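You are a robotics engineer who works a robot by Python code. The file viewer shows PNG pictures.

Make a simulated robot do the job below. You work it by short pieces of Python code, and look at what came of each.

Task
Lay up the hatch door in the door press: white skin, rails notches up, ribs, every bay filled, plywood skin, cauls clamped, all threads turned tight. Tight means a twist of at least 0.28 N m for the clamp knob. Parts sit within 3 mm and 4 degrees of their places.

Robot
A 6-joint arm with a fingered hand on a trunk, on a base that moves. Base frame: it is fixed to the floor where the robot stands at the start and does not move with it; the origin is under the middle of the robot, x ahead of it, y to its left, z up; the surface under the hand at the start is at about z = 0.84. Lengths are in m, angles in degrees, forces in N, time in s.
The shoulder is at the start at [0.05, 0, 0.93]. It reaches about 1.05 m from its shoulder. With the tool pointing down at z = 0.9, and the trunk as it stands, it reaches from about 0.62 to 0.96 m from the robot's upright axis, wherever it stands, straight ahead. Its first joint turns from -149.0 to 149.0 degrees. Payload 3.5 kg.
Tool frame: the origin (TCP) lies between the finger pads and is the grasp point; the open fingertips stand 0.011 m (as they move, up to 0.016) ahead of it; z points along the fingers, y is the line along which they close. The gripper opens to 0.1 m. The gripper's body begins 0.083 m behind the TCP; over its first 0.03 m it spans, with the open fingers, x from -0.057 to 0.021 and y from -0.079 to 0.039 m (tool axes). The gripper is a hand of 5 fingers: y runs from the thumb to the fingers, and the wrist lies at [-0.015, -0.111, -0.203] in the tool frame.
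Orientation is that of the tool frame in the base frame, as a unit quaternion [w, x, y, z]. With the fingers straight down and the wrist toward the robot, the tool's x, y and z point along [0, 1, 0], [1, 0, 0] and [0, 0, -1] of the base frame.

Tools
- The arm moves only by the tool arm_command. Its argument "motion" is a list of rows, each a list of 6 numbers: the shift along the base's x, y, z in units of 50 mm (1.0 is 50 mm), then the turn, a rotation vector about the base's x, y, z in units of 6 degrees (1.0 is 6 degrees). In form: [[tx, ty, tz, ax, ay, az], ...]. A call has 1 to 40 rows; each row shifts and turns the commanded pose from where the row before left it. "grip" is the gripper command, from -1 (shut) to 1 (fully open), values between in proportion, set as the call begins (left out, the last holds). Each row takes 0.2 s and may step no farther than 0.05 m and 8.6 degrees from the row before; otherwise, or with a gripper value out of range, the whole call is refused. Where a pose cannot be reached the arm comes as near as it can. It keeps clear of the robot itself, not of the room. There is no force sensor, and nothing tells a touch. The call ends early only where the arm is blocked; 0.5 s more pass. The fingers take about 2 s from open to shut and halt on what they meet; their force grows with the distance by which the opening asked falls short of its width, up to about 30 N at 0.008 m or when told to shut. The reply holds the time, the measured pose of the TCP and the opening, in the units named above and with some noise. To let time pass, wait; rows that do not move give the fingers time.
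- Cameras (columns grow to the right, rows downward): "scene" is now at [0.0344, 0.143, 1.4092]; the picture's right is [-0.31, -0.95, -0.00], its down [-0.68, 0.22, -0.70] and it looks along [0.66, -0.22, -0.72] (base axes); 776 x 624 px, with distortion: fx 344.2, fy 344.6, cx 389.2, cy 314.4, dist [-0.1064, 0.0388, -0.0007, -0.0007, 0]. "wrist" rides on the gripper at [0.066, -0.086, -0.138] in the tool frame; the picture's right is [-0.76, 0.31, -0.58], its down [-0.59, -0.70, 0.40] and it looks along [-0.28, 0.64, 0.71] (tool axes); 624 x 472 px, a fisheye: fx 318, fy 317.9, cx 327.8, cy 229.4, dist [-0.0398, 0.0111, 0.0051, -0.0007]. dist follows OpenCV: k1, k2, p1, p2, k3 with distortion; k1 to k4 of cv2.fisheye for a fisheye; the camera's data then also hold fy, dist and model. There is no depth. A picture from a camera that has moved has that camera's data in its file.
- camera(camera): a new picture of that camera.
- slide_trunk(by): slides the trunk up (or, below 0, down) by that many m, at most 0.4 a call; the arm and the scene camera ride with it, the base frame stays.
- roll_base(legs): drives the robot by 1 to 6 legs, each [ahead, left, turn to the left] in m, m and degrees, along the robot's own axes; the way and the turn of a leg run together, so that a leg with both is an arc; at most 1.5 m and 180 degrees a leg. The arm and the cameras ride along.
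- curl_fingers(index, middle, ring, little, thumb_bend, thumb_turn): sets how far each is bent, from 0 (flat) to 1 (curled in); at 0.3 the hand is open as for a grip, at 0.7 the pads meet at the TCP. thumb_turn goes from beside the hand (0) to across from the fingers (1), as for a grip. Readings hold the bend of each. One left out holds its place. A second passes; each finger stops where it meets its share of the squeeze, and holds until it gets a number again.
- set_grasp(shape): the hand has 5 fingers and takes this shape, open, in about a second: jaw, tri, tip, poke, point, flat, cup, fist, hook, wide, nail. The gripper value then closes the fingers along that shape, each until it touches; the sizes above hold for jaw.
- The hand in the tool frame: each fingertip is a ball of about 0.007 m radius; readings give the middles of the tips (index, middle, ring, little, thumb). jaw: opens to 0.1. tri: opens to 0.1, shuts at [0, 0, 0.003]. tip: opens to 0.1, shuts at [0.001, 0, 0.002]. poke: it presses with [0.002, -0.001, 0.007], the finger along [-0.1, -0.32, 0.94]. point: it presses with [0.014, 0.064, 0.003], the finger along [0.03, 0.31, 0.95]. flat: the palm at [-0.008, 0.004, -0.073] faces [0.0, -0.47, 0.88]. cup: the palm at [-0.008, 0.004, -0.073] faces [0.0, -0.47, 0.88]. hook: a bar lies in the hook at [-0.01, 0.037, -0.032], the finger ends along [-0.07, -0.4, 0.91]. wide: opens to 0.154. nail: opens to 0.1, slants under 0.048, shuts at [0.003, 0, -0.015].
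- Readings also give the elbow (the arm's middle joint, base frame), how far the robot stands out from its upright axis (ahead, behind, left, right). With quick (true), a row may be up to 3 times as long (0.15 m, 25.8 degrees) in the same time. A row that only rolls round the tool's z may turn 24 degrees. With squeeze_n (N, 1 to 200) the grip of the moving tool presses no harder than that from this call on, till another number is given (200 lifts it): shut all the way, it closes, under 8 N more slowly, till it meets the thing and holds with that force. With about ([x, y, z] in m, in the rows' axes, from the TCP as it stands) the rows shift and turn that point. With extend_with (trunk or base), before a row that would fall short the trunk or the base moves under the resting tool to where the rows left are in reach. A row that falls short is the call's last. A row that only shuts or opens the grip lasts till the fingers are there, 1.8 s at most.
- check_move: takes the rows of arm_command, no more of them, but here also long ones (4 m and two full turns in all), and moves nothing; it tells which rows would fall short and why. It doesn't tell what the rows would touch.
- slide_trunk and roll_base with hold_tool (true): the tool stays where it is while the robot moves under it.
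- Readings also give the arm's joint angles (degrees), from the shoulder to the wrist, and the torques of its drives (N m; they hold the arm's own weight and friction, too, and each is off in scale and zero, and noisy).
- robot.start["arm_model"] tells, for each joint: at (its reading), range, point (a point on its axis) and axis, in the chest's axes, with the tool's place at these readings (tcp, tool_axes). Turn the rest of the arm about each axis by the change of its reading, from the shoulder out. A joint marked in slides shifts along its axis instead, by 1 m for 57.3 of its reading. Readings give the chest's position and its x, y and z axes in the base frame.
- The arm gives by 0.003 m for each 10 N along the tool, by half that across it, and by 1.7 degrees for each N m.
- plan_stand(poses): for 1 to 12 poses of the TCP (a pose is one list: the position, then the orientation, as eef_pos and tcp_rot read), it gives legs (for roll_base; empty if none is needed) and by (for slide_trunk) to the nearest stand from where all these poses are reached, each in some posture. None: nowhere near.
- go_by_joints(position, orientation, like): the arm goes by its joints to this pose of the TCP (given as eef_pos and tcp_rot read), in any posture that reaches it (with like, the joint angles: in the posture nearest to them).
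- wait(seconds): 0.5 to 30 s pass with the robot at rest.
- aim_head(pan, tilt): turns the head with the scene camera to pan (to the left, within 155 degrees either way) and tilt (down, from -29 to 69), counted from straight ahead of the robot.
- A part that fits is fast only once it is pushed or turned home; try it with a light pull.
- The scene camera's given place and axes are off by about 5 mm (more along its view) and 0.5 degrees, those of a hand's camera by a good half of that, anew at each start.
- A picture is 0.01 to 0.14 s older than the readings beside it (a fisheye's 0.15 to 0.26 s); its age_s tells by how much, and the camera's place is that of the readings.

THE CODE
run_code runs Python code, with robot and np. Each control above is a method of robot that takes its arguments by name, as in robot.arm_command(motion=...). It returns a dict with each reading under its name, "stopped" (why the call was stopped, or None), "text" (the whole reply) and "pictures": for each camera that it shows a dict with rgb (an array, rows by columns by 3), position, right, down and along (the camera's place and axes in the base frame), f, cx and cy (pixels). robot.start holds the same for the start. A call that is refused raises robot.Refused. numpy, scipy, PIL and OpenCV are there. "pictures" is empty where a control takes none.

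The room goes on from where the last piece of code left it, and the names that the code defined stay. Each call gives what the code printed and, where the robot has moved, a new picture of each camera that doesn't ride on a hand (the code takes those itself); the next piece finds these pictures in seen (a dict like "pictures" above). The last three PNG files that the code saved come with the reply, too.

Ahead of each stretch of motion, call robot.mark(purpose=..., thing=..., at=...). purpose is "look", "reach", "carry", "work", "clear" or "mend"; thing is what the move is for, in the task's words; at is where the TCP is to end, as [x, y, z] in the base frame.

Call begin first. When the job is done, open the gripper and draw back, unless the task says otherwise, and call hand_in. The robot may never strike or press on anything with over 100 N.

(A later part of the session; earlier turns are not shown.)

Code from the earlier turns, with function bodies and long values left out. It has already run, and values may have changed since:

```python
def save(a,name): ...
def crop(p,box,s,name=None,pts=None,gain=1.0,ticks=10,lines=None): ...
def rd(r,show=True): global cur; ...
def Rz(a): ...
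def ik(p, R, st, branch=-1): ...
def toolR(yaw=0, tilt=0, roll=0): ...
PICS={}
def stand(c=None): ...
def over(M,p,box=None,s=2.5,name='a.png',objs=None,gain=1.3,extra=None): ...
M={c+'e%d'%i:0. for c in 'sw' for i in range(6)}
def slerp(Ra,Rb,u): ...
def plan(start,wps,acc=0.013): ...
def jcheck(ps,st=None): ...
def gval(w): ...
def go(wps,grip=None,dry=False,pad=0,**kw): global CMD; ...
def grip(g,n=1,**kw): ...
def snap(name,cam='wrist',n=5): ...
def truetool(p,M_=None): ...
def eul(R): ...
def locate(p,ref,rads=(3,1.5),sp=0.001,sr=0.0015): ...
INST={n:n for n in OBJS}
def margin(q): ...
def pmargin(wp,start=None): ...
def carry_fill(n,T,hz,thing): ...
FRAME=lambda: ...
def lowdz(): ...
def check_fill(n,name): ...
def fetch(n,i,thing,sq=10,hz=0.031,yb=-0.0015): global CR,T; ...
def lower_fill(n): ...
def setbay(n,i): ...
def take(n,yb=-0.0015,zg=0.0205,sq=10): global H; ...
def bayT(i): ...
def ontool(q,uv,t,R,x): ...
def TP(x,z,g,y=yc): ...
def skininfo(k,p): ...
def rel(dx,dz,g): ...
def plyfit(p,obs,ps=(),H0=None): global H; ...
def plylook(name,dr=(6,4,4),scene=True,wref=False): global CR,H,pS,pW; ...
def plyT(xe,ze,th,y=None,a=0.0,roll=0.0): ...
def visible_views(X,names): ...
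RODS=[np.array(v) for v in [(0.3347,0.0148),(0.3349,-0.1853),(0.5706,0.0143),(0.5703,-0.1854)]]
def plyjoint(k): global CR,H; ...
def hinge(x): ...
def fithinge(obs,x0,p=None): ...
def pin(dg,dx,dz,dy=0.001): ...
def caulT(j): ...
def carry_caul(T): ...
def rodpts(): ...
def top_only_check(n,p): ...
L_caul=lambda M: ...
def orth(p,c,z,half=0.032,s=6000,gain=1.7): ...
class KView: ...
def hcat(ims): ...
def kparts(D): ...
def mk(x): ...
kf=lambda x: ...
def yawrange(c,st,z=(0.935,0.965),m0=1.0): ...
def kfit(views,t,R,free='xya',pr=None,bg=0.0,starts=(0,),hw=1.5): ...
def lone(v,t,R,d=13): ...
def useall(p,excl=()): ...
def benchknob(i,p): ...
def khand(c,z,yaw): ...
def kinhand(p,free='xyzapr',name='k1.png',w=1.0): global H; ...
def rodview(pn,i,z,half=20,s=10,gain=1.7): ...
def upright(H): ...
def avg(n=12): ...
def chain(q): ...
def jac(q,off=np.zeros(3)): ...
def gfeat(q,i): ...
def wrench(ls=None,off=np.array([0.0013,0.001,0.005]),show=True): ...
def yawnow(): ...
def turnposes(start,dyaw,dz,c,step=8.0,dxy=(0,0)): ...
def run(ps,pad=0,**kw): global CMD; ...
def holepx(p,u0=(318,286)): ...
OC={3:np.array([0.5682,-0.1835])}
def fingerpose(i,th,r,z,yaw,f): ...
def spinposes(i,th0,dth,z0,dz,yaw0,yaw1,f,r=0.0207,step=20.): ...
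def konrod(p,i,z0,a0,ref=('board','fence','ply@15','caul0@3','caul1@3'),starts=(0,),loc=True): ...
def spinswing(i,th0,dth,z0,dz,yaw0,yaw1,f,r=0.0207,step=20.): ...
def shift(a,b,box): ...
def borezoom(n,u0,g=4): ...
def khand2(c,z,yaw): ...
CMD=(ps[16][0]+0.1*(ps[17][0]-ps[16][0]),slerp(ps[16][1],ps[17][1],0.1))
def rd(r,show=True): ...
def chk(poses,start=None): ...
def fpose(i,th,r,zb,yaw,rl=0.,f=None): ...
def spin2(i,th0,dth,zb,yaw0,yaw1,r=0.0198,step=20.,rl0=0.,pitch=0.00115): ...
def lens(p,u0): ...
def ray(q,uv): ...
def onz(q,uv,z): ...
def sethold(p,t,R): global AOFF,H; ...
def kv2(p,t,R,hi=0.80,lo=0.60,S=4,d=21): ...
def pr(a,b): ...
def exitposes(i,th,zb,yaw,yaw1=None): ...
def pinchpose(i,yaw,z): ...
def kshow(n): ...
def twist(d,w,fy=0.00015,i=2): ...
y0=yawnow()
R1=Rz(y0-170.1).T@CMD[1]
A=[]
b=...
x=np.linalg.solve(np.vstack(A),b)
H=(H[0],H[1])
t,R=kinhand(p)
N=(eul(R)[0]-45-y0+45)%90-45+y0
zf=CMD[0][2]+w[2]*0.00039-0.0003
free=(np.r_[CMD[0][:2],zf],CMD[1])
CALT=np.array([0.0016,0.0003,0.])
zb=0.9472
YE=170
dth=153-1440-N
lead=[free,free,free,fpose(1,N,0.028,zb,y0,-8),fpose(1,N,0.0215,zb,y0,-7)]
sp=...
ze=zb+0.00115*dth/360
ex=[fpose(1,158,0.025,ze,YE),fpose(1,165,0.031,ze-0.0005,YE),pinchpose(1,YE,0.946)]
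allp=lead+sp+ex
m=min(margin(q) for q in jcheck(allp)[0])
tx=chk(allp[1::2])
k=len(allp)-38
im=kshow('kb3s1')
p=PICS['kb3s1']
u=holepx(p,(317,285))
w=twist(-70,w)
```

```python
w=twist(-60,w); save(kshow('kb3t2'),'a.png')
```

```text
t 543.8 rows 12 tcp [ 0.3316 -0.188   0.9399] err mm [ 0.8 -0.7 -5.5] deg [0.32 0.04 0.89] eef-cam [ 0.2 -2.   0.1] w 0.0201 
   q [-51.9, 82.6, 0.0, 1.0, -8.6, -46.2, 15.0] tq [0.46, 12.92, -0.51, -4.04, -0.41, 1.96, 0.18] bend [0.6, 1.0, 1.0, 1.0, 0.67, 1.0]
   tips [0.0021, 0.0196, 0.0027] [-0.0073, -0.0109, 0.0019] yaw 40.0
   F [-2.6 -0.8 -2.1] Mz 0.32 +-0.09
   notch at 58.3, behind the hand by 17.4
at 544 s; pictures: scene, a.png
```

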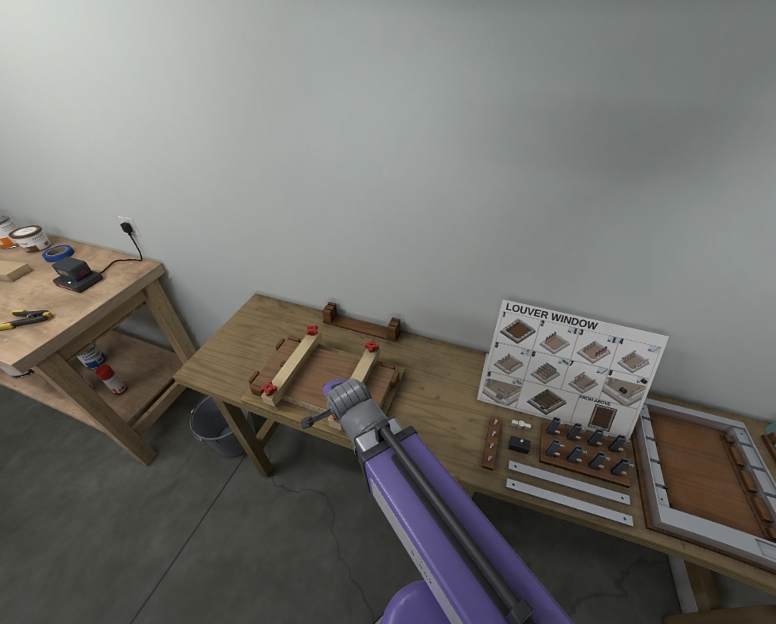

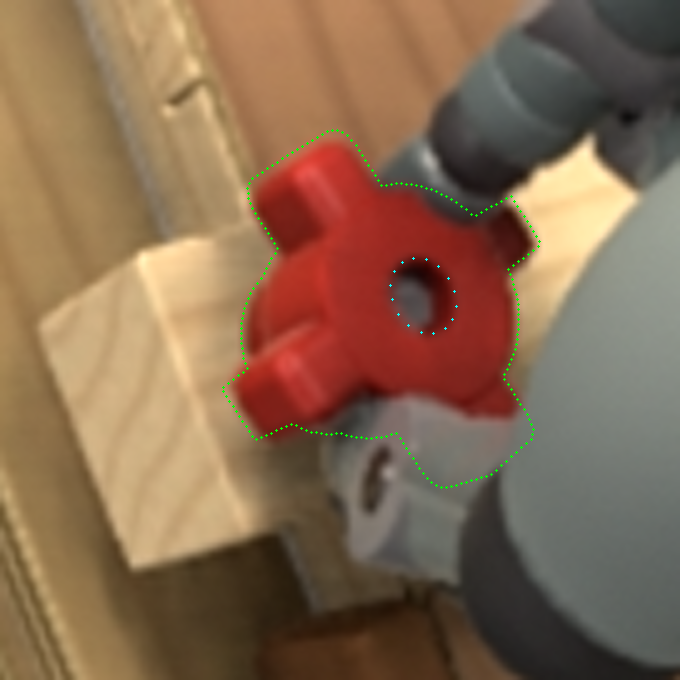

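```python
w=twist(-16,w); save(kshow('kb3t3'),'a.png')
```

```text
t 545.1 rows 6 tcp [ 0.3277 -0.1858  0.9408] err mm [-1.4  0.9 -3.9] deg [0.68 0.06 1.01] eef-cam [ 2.2 -1.3 -0.8] w 0.0194 
   q [-55.6, 82.7, 0.0, 1.3, -22.3, -51.4, 39.7] tq [2.41, 12.25, -0.6, -5.95, -1.67, 0.47, 0.33] bend [0.59, 1.0, 1.0, 1.0, 0.67, 1.0]
   tips [0.0006, 0.0209, 0.0038] [-0.0036, -0.0105, 0.0025] yaw 24.0
   F [-4.   3.4 -1.6] Mz 0.73 +-0.09
   notch at 47.4, behind the hand by 22.4
at 545 s; pictures: scene, a.png
```

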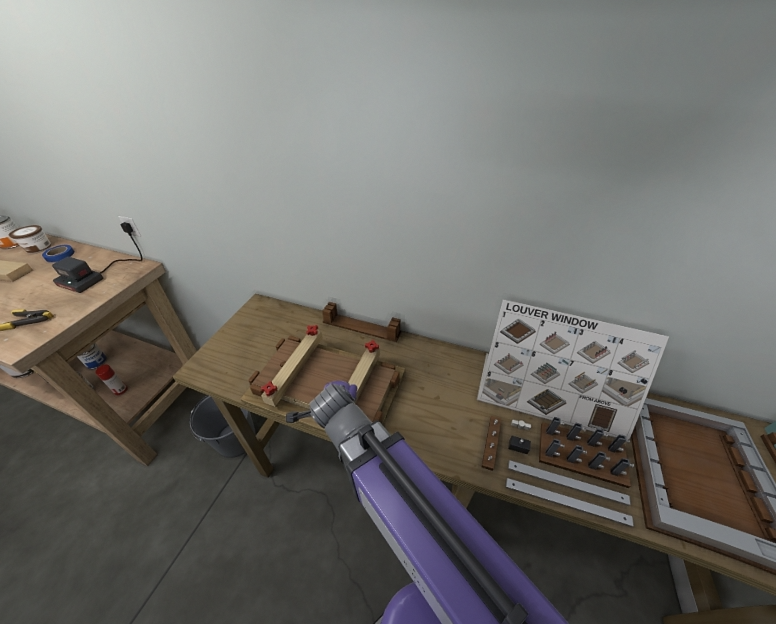

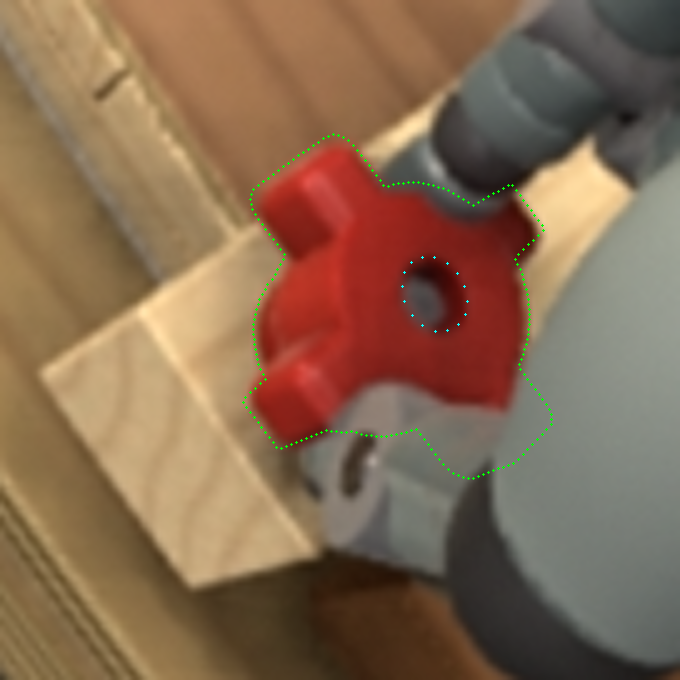

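```python
OC[3]=np.array([0.5686,-0.1834]); st=stand()
print([(a,round(float(min(margin(ik(*pinchpose(3,a,z),st,-1)) for z in(0.945,0.968))),1)) for a in(120,124,126,128,130,134)])
robot.mark(purpose="clear",thing="clamp knob",at=[0.335,-0.185,0.97])
g_=pinchpose(1,38,0.9455)
run([(CMD[0]+(g_[0]-CMD[0])*u,slerp(CMD[1],g_[1],u)) for u in(0.5,1)],pad=3,grip=gval(0.052)); print(cur['fingertips'])
Y3=126; hv=pinchpose(3,Y3,0.9675)
wp=[(CMD[0]+[0.003,0.002,0.03],CMD[1],0.02,0.012),(np.array([0.46,-0.183,0.982]),toolR(80),0.045,0.04),(hv[0]+[-0.005,0,0.006],hv[1],0.045,0.005),(hv[0],hv[1],0.01)]
m=pmargin(wp); tx=chk(plan(CMD,wp)); print(m,tx)
if m[0]>0.5 and tx.startswith('every') and cur['fingertips'][0][1]>0.028 and cur['fingertips'][4][1]<-0.028:
    robot.mark(purpose="reach",thing="clamp knob",at=[0.5701,-0.1854,0.942])
    go(wp,pad=2); wrench(); p=snap('kb0t0'); t0=np.r_[RODS[3],0.9225]
    tt,Rt=truetool(p); v=lone(KView(p,t0+[0,0,0.011]),t0,Rz(92),25); t,R,c_=kfit([v],t0,Rz(92),'xya',hw=0,starts=(-15,0,15)); print('knob',t.round(4),eul(R)[0]+45,'in tool',(Rt.T@(t-tt)).round(4)); save(hcat([v.show(t,R,z=5),p['rgb']]),'a.png')
```

```text
[(120, 4.2), (124, 2.4), (126, 1.6), (128, 0.7), (130, -0.2), (134, -1.8)]
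t 547.3 rows 5 tcp [ 0.3373 -0.1872  0.9397] err mm [ 1.8 -1.7 -5.8] deg [-0.04 -0.02  0.29] eef-cam [0.4 0.  0.1] w 0.0529 
   q [-52.2, 82.7, 0.0, 1.3, -11.1, -47.1, 18.7] tq [-0.53, 11.55, 0.08, -6.14, -0.16, 1.31, -0.08] bend [0.48, 0.91, 0.94, 0.96, 0.48, 1.0]
   tips [0.0012, 0.0341, 0.0035] [0.0, -0.0338, 0.0024] yaw 38.0
   F [ 0.1  0.2 -0.6] Mz 0.01 +-0.09
[[0.0012, 0.0341, 0.0035], [-0.0092, -0.0122, -0.0322], [-0.0227, -0.0164, -0.0408], [-0.0327, -0.0158, -0.0485], [0.0, -0.0338, 0.0024]]
(np.float64(1.9317320931289572), np.float64(0.01622682769709003), 14) every row is in reach
t 551.3 rows 16 tcp [ 0.5722 -0.1838  0.962 ] err mm [ 1.2 -1.9 -5.5] deg [-0.02  0.19  0.05] eef-cam [ 0.  -0.9 -0.3] w 0.0527 
   q [-29.8, 87.0, 0.0, 18.5, 36.9, -91.6, -96.9] tq [-1.18, 16.79, -1.04, -2.57, 0.64, 0.07, -0.06] bend [0.48, 0.91, 0.94, 0.96, 0.48, 1.0]
   F [ 0.  -0.2  0.6] Mz 0.04 +-0.08
knob [ 0.5692 -0.1829  0.9225] 145.92000000000002 in tool [0.0018 0.0024 0.0395]
at 551 s; pictures: scene, a.png
```

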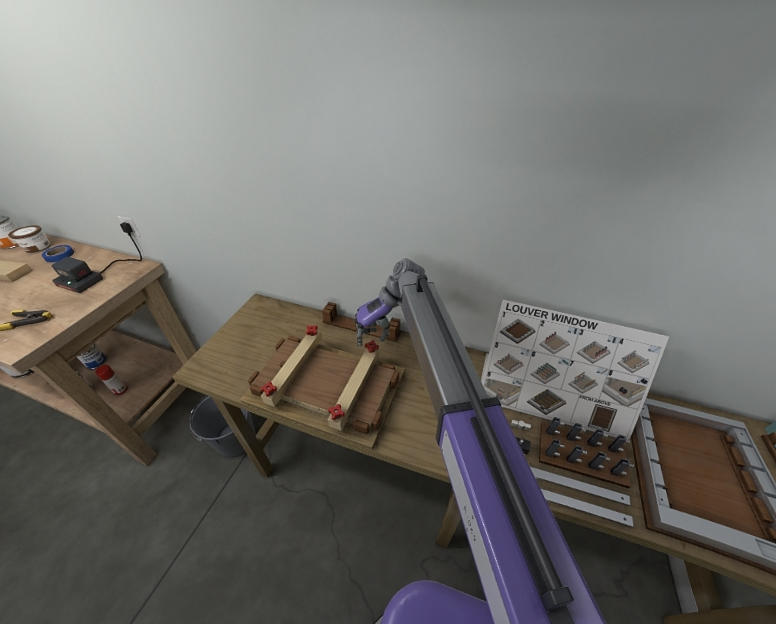

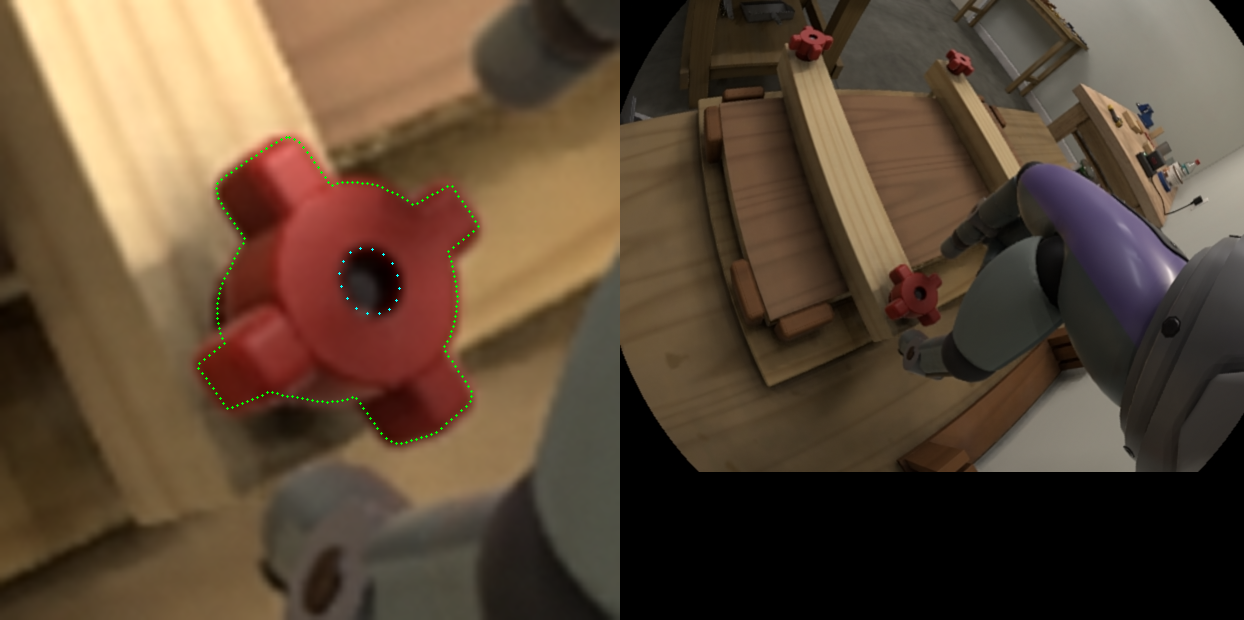

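```python
OC[3]=OC[3]+[-0.0006,0.0]; zb=0.9425; Y3=124
ps=[fpose(3,136,0.029,zb+0.018,Y3+1),fpose(3,145,0.023,zb+0.011,Y3),fpose(3,146,0.0208,zb+0.004,Y3)]+[fpose(3,th,0.0198,zb,Y3) for th in(138,122,109,106)]
ps+=[fpose(3,112,0.025,zb,Y3),fpose(3,120,0.031,zb,Y3),pinchpose(3,Y3,0.946)]
m=min(margin(q) for q in jcheck(ps)[0]); tx=chk(ps); print(m,tx); assert m>0.5 and tx.startswith('every')
robot.mark(purpose="work",thing="clamp knob",at=[float(x) for x in ps[-1][0]])
run(ps,pad=2); im=kshow('kb0t1'); print(holepx(PICS['kb0t1'],(317,285))); save(im,'a.png')
```

```text
1.2810943365652179 every row is in reach
t 553.7 rows 12 tcp [ 0.5724 -0.1835  0.9413] err mm [ 2.  -1.5 -4.7] deg [0.   0.24 0.29] eef-cam [ 0.4 -1.6  0.7] w 0.0534 
   q [-29.8, 85.5, 0.0, 18.4, 36.9, -89.5, -96.4] tq [-1.2, 16.9, -0.78, -4.16, 0.73, -0.02, -0.07] bend [0.48, 0.91, 0.94, 0.96, 0.49, 1.0]
   tips [0.0006, 0.0328, 0.0037] [0.0, -0.0338, 0.0024] yaw 124.0
   F [ 0.4 -0.1  0.2] Mz 0.02 +-0.08
   notch at 128.5, behind the hand by 4.2
[318.71 285.32]
at 554 s; pictures: scene, a.png
```

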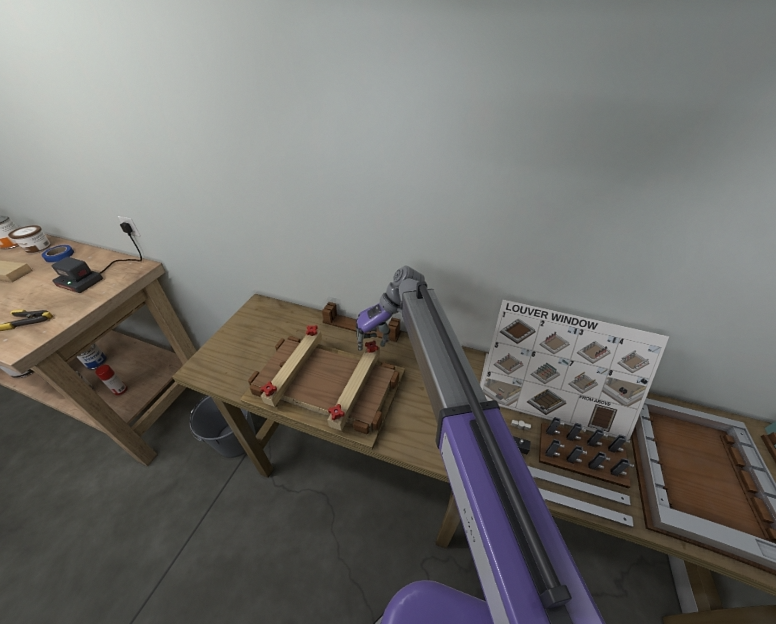

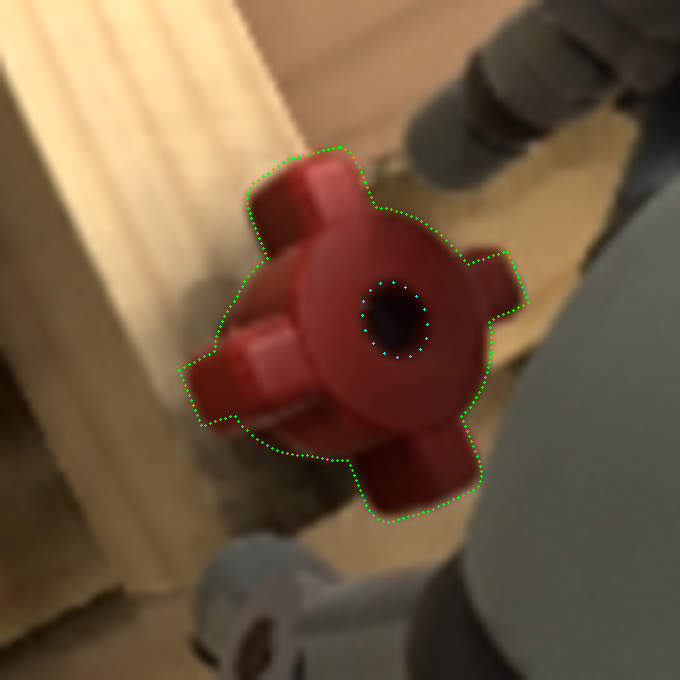

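```python
grip(-1,squeeze_n=200); w=wrench(); w=twist(-75,w); save(kshow('kb0t2'),'a.png')
```

```text
t 556.3 rows 1 tcp [ 0.5732 -0.1852  0.9406] err mm [ 2.8 -3.2 -5.4] deg [0.07 0.36 0.29] eef-cam [ 0.2 -0.4 -0.4] w 0.0216 
   q [-29.7, 85.5, 0.0, 18.4, 37.0, -89.5, -96.5] tq [-2.52, 17.61, -0.17, -3.75, 1.14, -0.05, -0.03] bend [0.62, 0.97, 0.98, 1.0, 0.65, 1.0]
   tips [[-0.0007, 0.0174, 0.0027], [-0.0083, -0.0149, -0.0412], [-0.0231, -0.0184, -0.0472], [-0.0315, -0.0181, -0.0581], [-0.0011, -0.0162, 0.002]]
   F [ 1.1 -1.6 -0.7] Mz 0.02 +-0.08
t 559.2 rows 14 tcp [ 0.5726 -0.1886  0.942 ] err mm [ 3.2 -3.  -3.5] deg [ 0.32 -0.09  0.1 ] eef-cam [ 1.  -0.9 -1.5] w 0.0211 
   q [-34.4, 84.7, 0.0, 11.3, 12.3, -49.0, -20.1] tq [-2.7, 15.87, -0.77, -8.46, 0.55, 0.9, 0.13] bend [0.63, 1.0, 1.0, 1.0, 0.62, 1.0]
   tips [-0.0007, 0.0174, 0.0027] [-0.0002, -0.0159, 0.0016] yaw 49.0
   F [ 3.8  0.3 -2.4] Mz 0.21 +-0.09
   notch at 50.8, behind the hand by 1.7
at 559 s; pictures: scene, a.png
```

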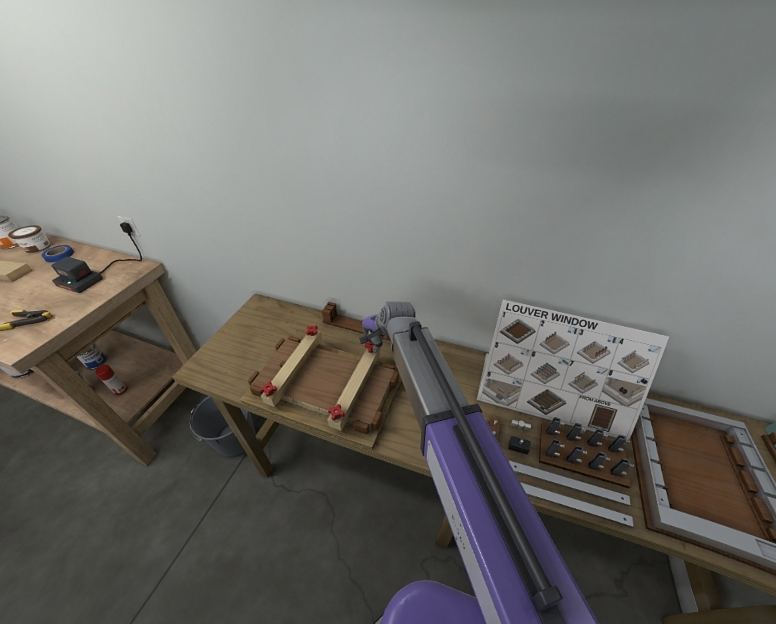

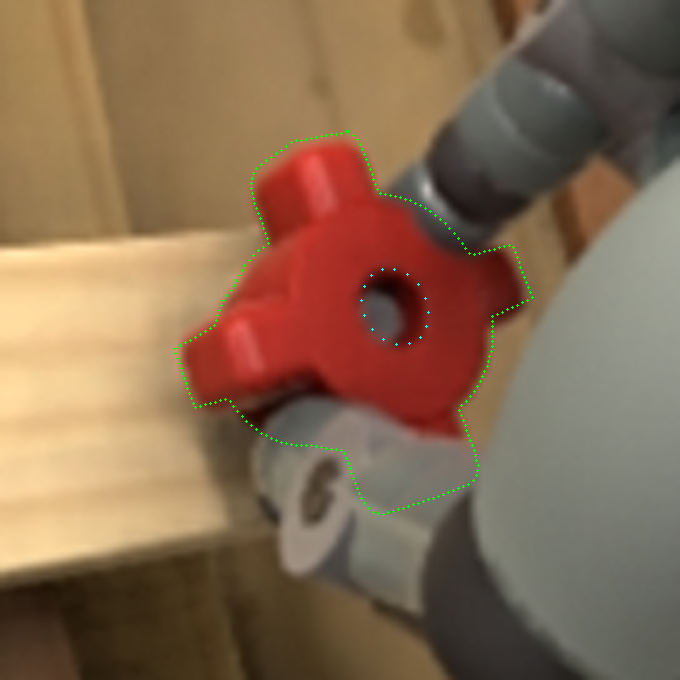

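```python
w=twist(-45,w); save(kshow('kb0t3'),'a.png')
```

```text
t 561.3 rows 10 tcp [ 0.5686 -0.1875  0.9406] err mm [ 0.8 -1.5 -4.1] deg [ 0.34 -0.31  0.17] eef-cam [ 2.  -1.2 -0. ] w 0.0211 
   q [-41.7, 84.6, 0.0, 11.4, -25.8, -56.1, 46.4] tq [-1.73, 15.3, -0.9, -3.4, -0.41, 1.02, 0.02] bend [0.63, 1.0, 1.0, 1.0, 0.65, 1.0]
   tips [0.0, 0.0161, 0.0031] [-0.0002, -0.0159, 0.0016] yaw 4.0
   F [ 0.2 -1.1  0.2] Mz 0.13 +-0.09
   notch at 5.2, behind the hand by 1.1
at 561 s; pictures: scene, a.png
```

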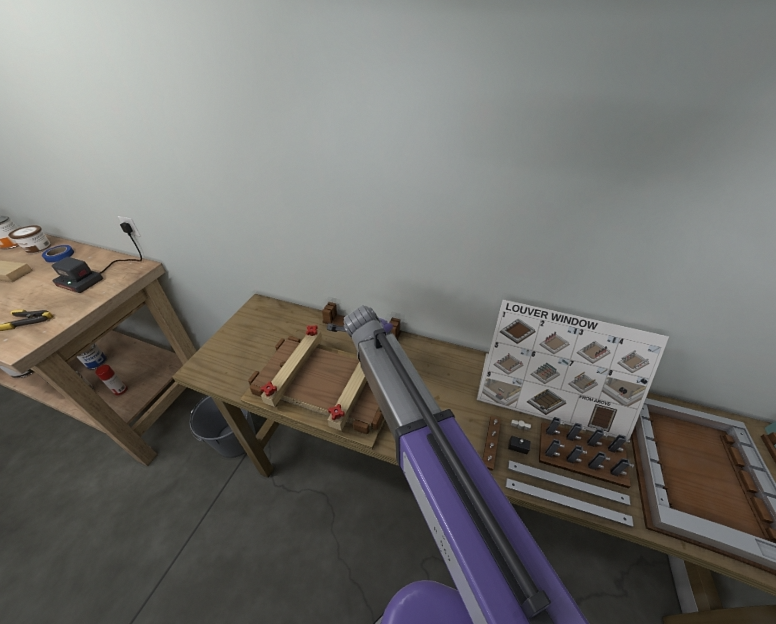

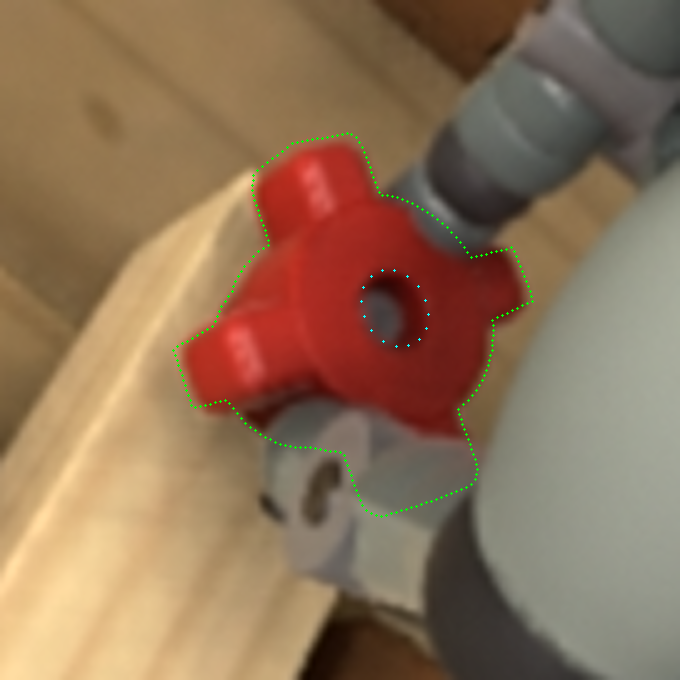

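```python
w=twist(-38,w); save(kshow('kb0t4'),'a.png')
```

```text
t 563.4 rows 9 tcp [ 0.5702 -0.1845  0.9402] err mm [ 4.   1.  -4.4] deg [ 0.35 -0.31  1.04] eef-cam [-0.8 -1.1 -0.3] w 0.0203 
   q [-45.7, 85.1, 0.0, 14.6, -36.8, -78.6, 84.0] tq [0.82, 13.41, -0.79, -19.42, -0.81, -3.37, -0.19] bend [0.64, 1.0, 1.0, 1.0, 0.65, 1.0]
   tips [0.0029, 0.0159, 0.0027] [-0.0044, -0.0147, 0.0019] yaw -34.0
   F [10.9 10.5 -1.5] Mz 0.57 +-0.08
   notch at -8.4, behind the hand by 24.6
at 563 s; pictures: scene, a.png
```

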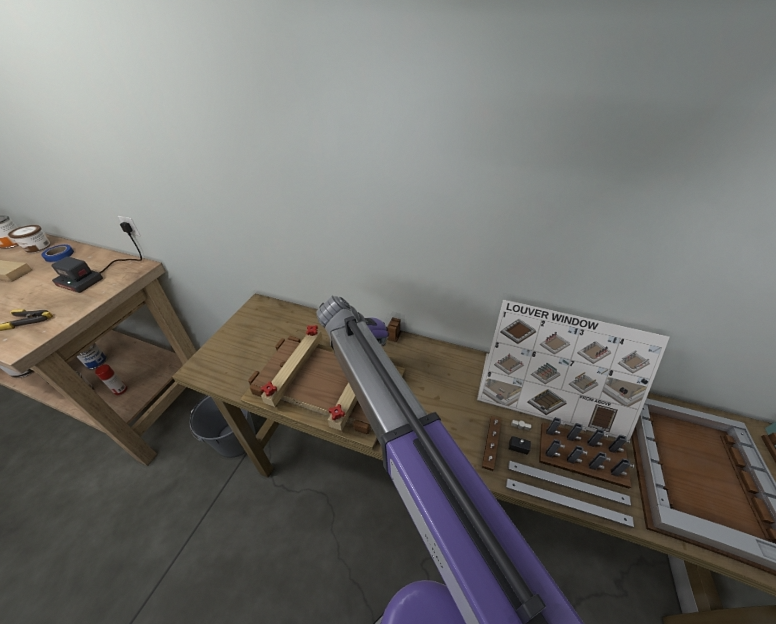

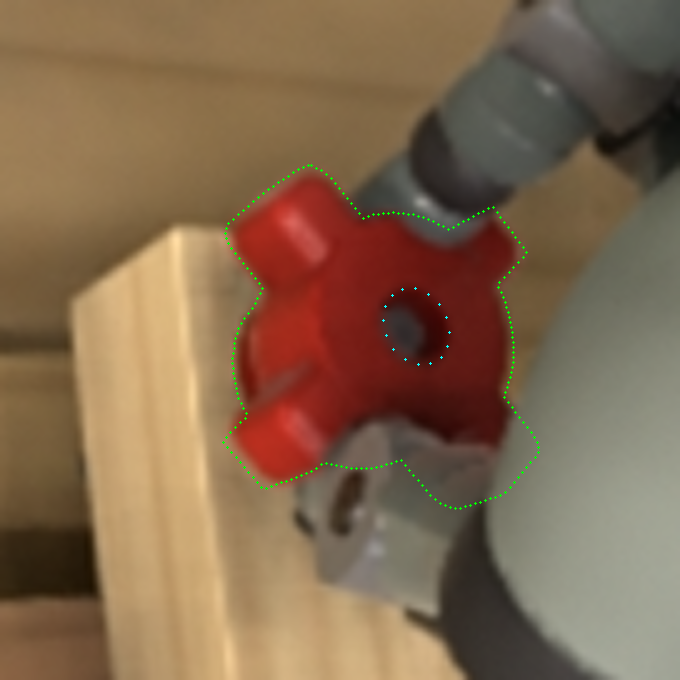

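```python
OC[0]=np.array([0.3332,0.0168])
robot.mark(purpose="clear",thing="clamp knob",at=[0.57,-0.185,0.97])
g_=pinchpose(3,-17,0.9455)
run([(CMD[0]+(g_[0]-CMD[0])*u,slerp(CMD[1],g_[1],u)) for u in(0.33,0.67,1)],pad=2,grip=gval(0.052)); print(cur['fingertips'])
Y0=68; hv=pinchpose(0,Y0,0.9675)
wp=[(CMD[0]+[-0.002,0.002,0.03],CMD[1],0.02,0.012),(np.array([0.45,-0.08,0.982]),toolR(26),0.045,0.04),(hv[0]+[0.004,-0.004,0.006],hv[1],0.045,0.005),(hv[0],hv[1],0.01)]
m=pmargin(wp); tx=chk(plan(CMD,wp)); print(m,tx)
if m[0]>0.5 and tx.startswith('every') and cur['fingertips'][0][1]>0.028 and cur['fingertips'][4][1]<-0.028:
    robot.mark(purpose="reach",thing="clamp knob",at=[0.3347,0.0148,0.942])
    go(wp,pad=2); wrench(); p=snap('kb2u0'); t0=np.r_[RODS[0],0.922]
    tt,Rt=truetool(p); v=lone(KView(p,t0+[0,0,0.011]),t0,Rz(23),25); t,R,c_=kfit([v],t0,Rz(23),'xya',hw=0,starts=(-15,0,15)); print('knob',t.round(4),eul(R)[0]+45,'in tool',(Rt.T@(t-tt)).round(4)); save(hcat([v.show(t,R,z=5),p['rgb']]),'a.png')
```

```text
t 564.9 rows 5 tcp [ 0.5686 -0.1884  0.9404] err mm [ 1.6 -2.4 -5.1] deg [ 0.   -0.18 -0.14] eef-cam [ 1.6 -0.4  1. ] w 0.0564 
   q [-44.4, 85.0, 0.0, 13.0, -34.5, -68.9, 69.5] tq [-1.31, 15.57, -0.73, -4.58, -0.82, 0.7, -0.14] bend [0.45, 0.92, 0.95, 0.98, 0.48, 1.0]
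   tips [-0.0002, 0.0359, 0.0046] [-0.0002, -0.0348, 0.0027] yaw -17.0
   F [ 0.3 -0.1  0.1] Mz -0.08 +-0.08
[[-0.0002, 0.0359, 0.0046], [-0.0077, -0.0123, -0.0336], [-0.0229, -0.0177, -0.0431], [-0.0333, -0.0166, -0.0502], [-0.0002, -0.0348, 0.0027]]
(np.float64(24.228442534053002), np.float64(0.016066198373291617), 14) every row is in reach
t 569.1 rows 16 tcp [0.3374 0.013  0.9639] err mm [ 1.7 -2.5 -3.6] deg [-0.1   0.24 -0.09] eef-cam [-0.8  0.5 -0.9] w 0.051 
   q [-57.9, 86.6, 0.0, 10.9, 8.3, -50.5, -13.4] tq [-0.36, 14.19, -0.46, -3.0, 0.15, 1.2, -0.09] bend [0.49, 0.91, 0.94, 0.96, 0.48, 1.0]
   F [-0.3  0.2  0.8] Mz 0.02 +-0.09
knob [0.3366 0.0152 0.922 ] 68.93 in tool [0.0015 0.0018 0.0419]
at 569 s; pictures: scene, a.png
```

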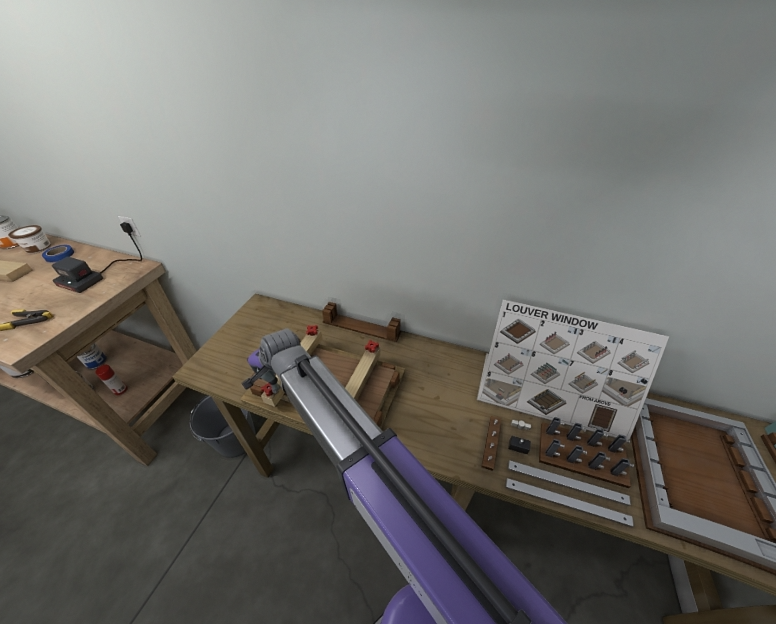

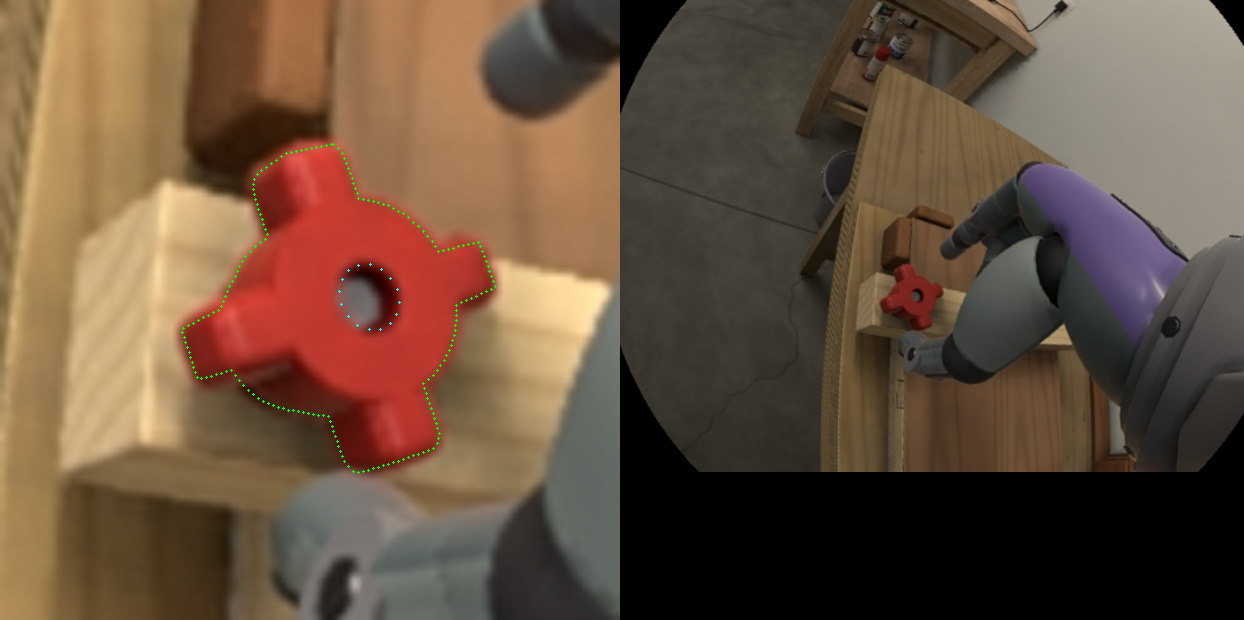

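```python
OC[0]=OC[0]+[-0.0002,-0.0005]; g_=pinchpose(0,68,0.9452)
robot.mark(purpose="work",thing="clamp knob",at=[float(x) for x in g_[0]])
go([(g_[0],g_[1],0.008)]); grip(-1,squeeze_n=200); w=wrench(); i0=kshow('kb2u1')
w=twist(-20,w); save(hcat([i0,kshow('kb2u2')]),'a.png')
```

```text
t 570.1 rows 3 tcp [0.337  0.0136 0.9406] err mm [ 1.4 -1.4 -4.6] deg [-0.05  0.22 -0.1 ] eef-cam [ 1.7 -0.3 -1.1] w 0.051 
   q [-57.8, 84.7, 0.0, 11.0, 8.6, -48.6, -13.9] tq [-0.5, 15.03, -1.21, -3.82, 0.08, 1.3, -0.22] bend [0.49, 0.91, 0.94, 0.96, 0.48, 1.0]
t 572.7 rows 1 tcp [0.3369 0.0139 0.9402] err mm [ 1.3 -1.2 -5. ] deg [-0.03  0.21 -0.05] eef-cam [ 1.7 -0.3 -1.1] w 0.0232 
   q [-57.8, 84.6, 0.0, 11.0, 8.6, -48.5, -13.9] tq [0.24, 15.99, -0.59, -6.11, -0.19, 1.07, -0.15] bend [0.62, 0.97, 0.98, 1.0, 0.62, 1.0]
   tips [[-0.0008, 0.0171, 0.0036], [-0.0081, -0.0152, -0.0414], [-0.023, -0.0194, -0.0485], [-0.0308, -0.0177, -0.0575], [0.0003, -0.0173, 0.0036]]
   F [-0.5  2.4 -1.9] Mz -0.00 +-0.09
   notch at 69.7, behind the hand by 1.7
t 574.1 rows 6 tcp [0.3364 0.0133 0.9394] err mm [ 1.6 -1.4 -5.3] deg [0.36 0.13 0.42] eef-cam [-0.   0.9 -0.4] w 0.0145 
   q [-61.1, 84.5, 0.0, 10.6, -9.5, -48.2, 16.6] tq [2.21, 16.06, -1.22, -9.49, -1.07, 0.8, -0.14] bend [0.63, 1.0, 1.0, 1.0, 0.65, 1.0]
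   tips [0.0025, 0.015, 0.004] [-0.0061, -0.0137, 0.0007] yaw 48.0
   F [-1.4  5.6 -3.3] Mz 0.15 +-0.09
   notch at 68.6, behind the hand by 20.2
at 574 s; pictures: scene, a.png
```

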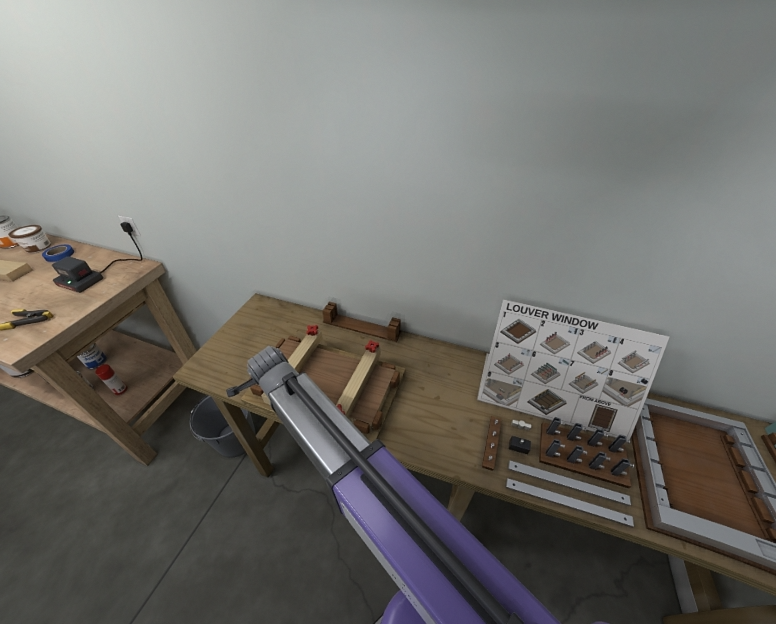

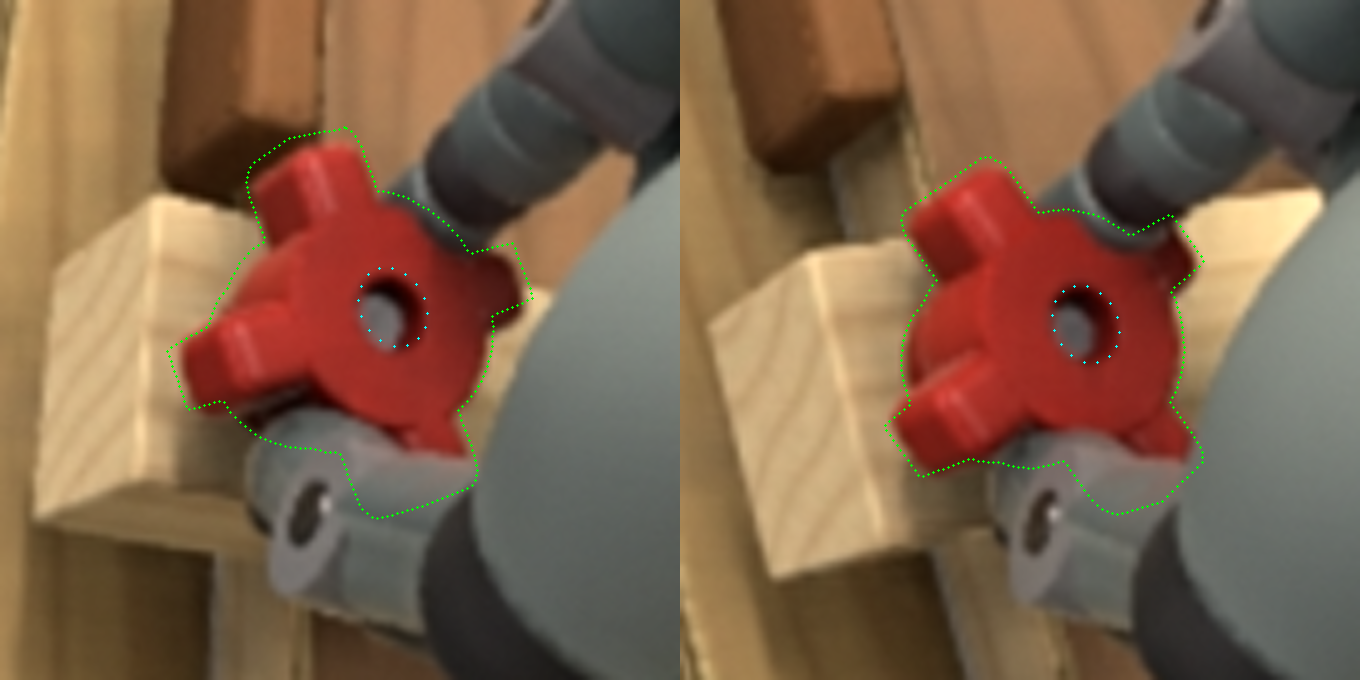

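```python
w=twist(-9,w); save(kshow('kb2u3'),'a.png')
```

```text
t 575.3 rows 4 tcp [0.3356 0.0145 0.94  ] err mm [ 1.6 -1.  -3.8] deg [0.41 0.11 1.03] eef-cam [ 0.3 -0.9 -1.3] w 0.0134 
   q [-62.6, 84.5, 0.0, 10.8, -16.8, -50.5, 29.3] tq [1.6, 14.65, -0.66, -6.58, -1.05, 0.45, 0.29] bend [0.64, 1.0, 1.0, 1.0, 0.65, 1.0]
   tips [0.0026, 0.0146, 0.0033] [-0.0074, -0.0164, 0.001] yaw 39.0
   F [-1.5  3.2 -0.4] Mz 0.67 +-0.09
   notch at 63.7, behind the hand by 23.7
at 575 s; pictures: scene, a.png
```

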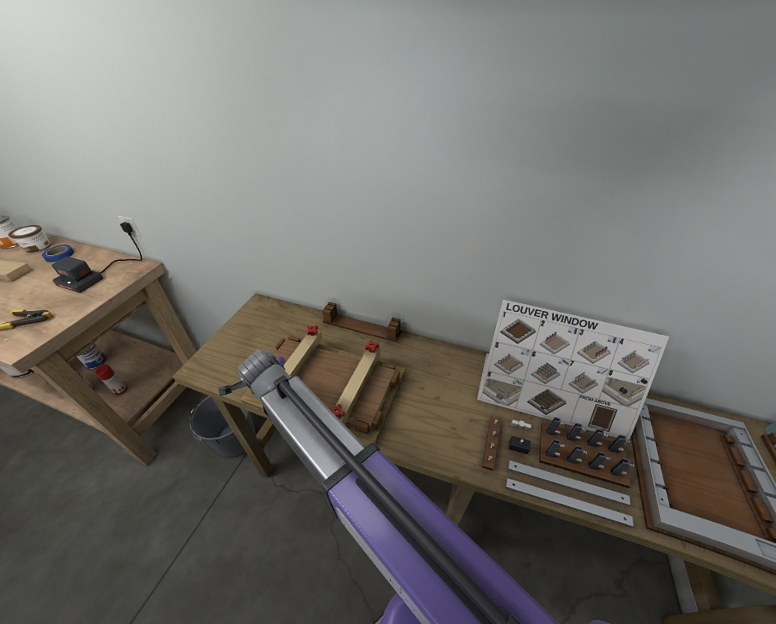

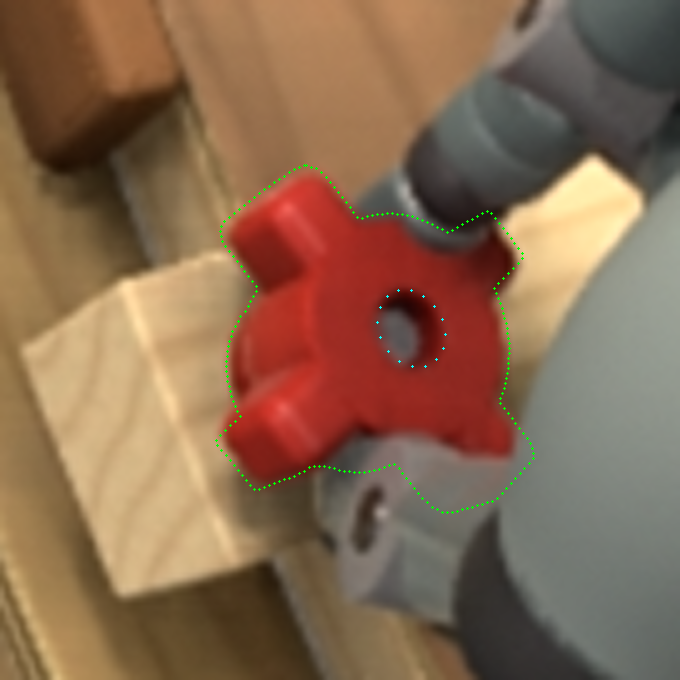

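```python
robot.mark(purpose="clear",thing="clamp knob",at=[0.50,-0.40,1.06])
g_=pinchpose(0,56,0.9455)
run([(CMD[0]+(g_[0]-CMD[0])*u,slerp(CMD[1],g_[1],u)) for u in(0.33,0.67,1)],pad=2,grip=1.0); print(cur['fingertips'])
assert cur['fingertips'][0][1]>0.028 and cur['fingertips'][4][1]<-0.028
wp=[(CMD[0]+[0,0,0.06],CMD[1],0.03,0.03),(np.array([0.44,-0.20,1.055]),toolR(40),0.045,0.06),(np.array([0.51,-0.39,1.06]),toolR(25),0.045)]
m=pmargin(wp); tx=chk(plan(CMD,wp)); print(m,tx); assert m[0]>0.5 and tx.startswith('every')
go(wp,pad=2)
p=snap('END'); s=snap('ENDs','scene',24)
locate(s,[o for o in useall(s) if o in ('board','fence','peg')],rads=(4,2.5,1.5),sp=0.003,sr=0.004)
over(M,s,(235,305,425,455),7,'a.png',[INST['caul0'],INST['caul1'],INST['ply']],extra=rodpts()); save(p['rgb']*1.2,'b.png'); crop(s,(235,305,425,455),7,'c.png',gain=1.15,ticks=0);
```

```text
t 576.7 rows 5 tcp [0.3365 0.0119 0.9425] err mm [ 1.3 -2.7 -3. ] deg [-0.05 -0.02  0.02] eef-cam [ 1.6  0.3 -1. ] w 0.0574 
   q [-59.8, 84.7, 0.0, 10.7, -2.8, -47.7, 4.8] tq [-1.22, 14.86, -0.5, -4.06, -0.16, 1.27, -0.1] bend [0.45, 0.92, 0.96, 0.99, 0.45, 1.0]
   tips [-0.0005, 0.0386, 0.0037] [-0.0005, -0.0367, 0.0019] yaw 56.0
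   F [ 0.1 -0.2  0.1] Mz -0.01 +-0.09
[[-0.0005, 0.0386, 0.0037], [-0.0087, -0.0121, -0.0342], [-0.0232, -0.0185, -0.0439], [-0.0329, -0.0176, -0.0529], [-0.0005, -0.0367, 0.0019]]
(np.float64(7.39921704197399), np.float64(0.016160958575652078), 14) every row is in reach
t 580.5 rows 16 tcp [ 0.5109 -0.3911  1.0552] err mm [ 0.9 -1.1 -4.8] deg [0.39 0.02 0.33] eef-cam [ 0.8 -1.2  0.1] w 0.0989 
   q [-24.2, 95.8, 0.0, 1.8, 1.3, -58.6, -1.5] tq [-1.22, 11.01, -0.97, 3.22, -0.14, 1.22, -0.03] bend [0.3, 0.91, 0.93, 0.96, 0.29, 0.98]
ENDs off mm [ 2.2  0.2 -0.5 -0.3 -0.6 -0.3]
at 581 s; pictures: scene, a.png, b.png, c.png
```

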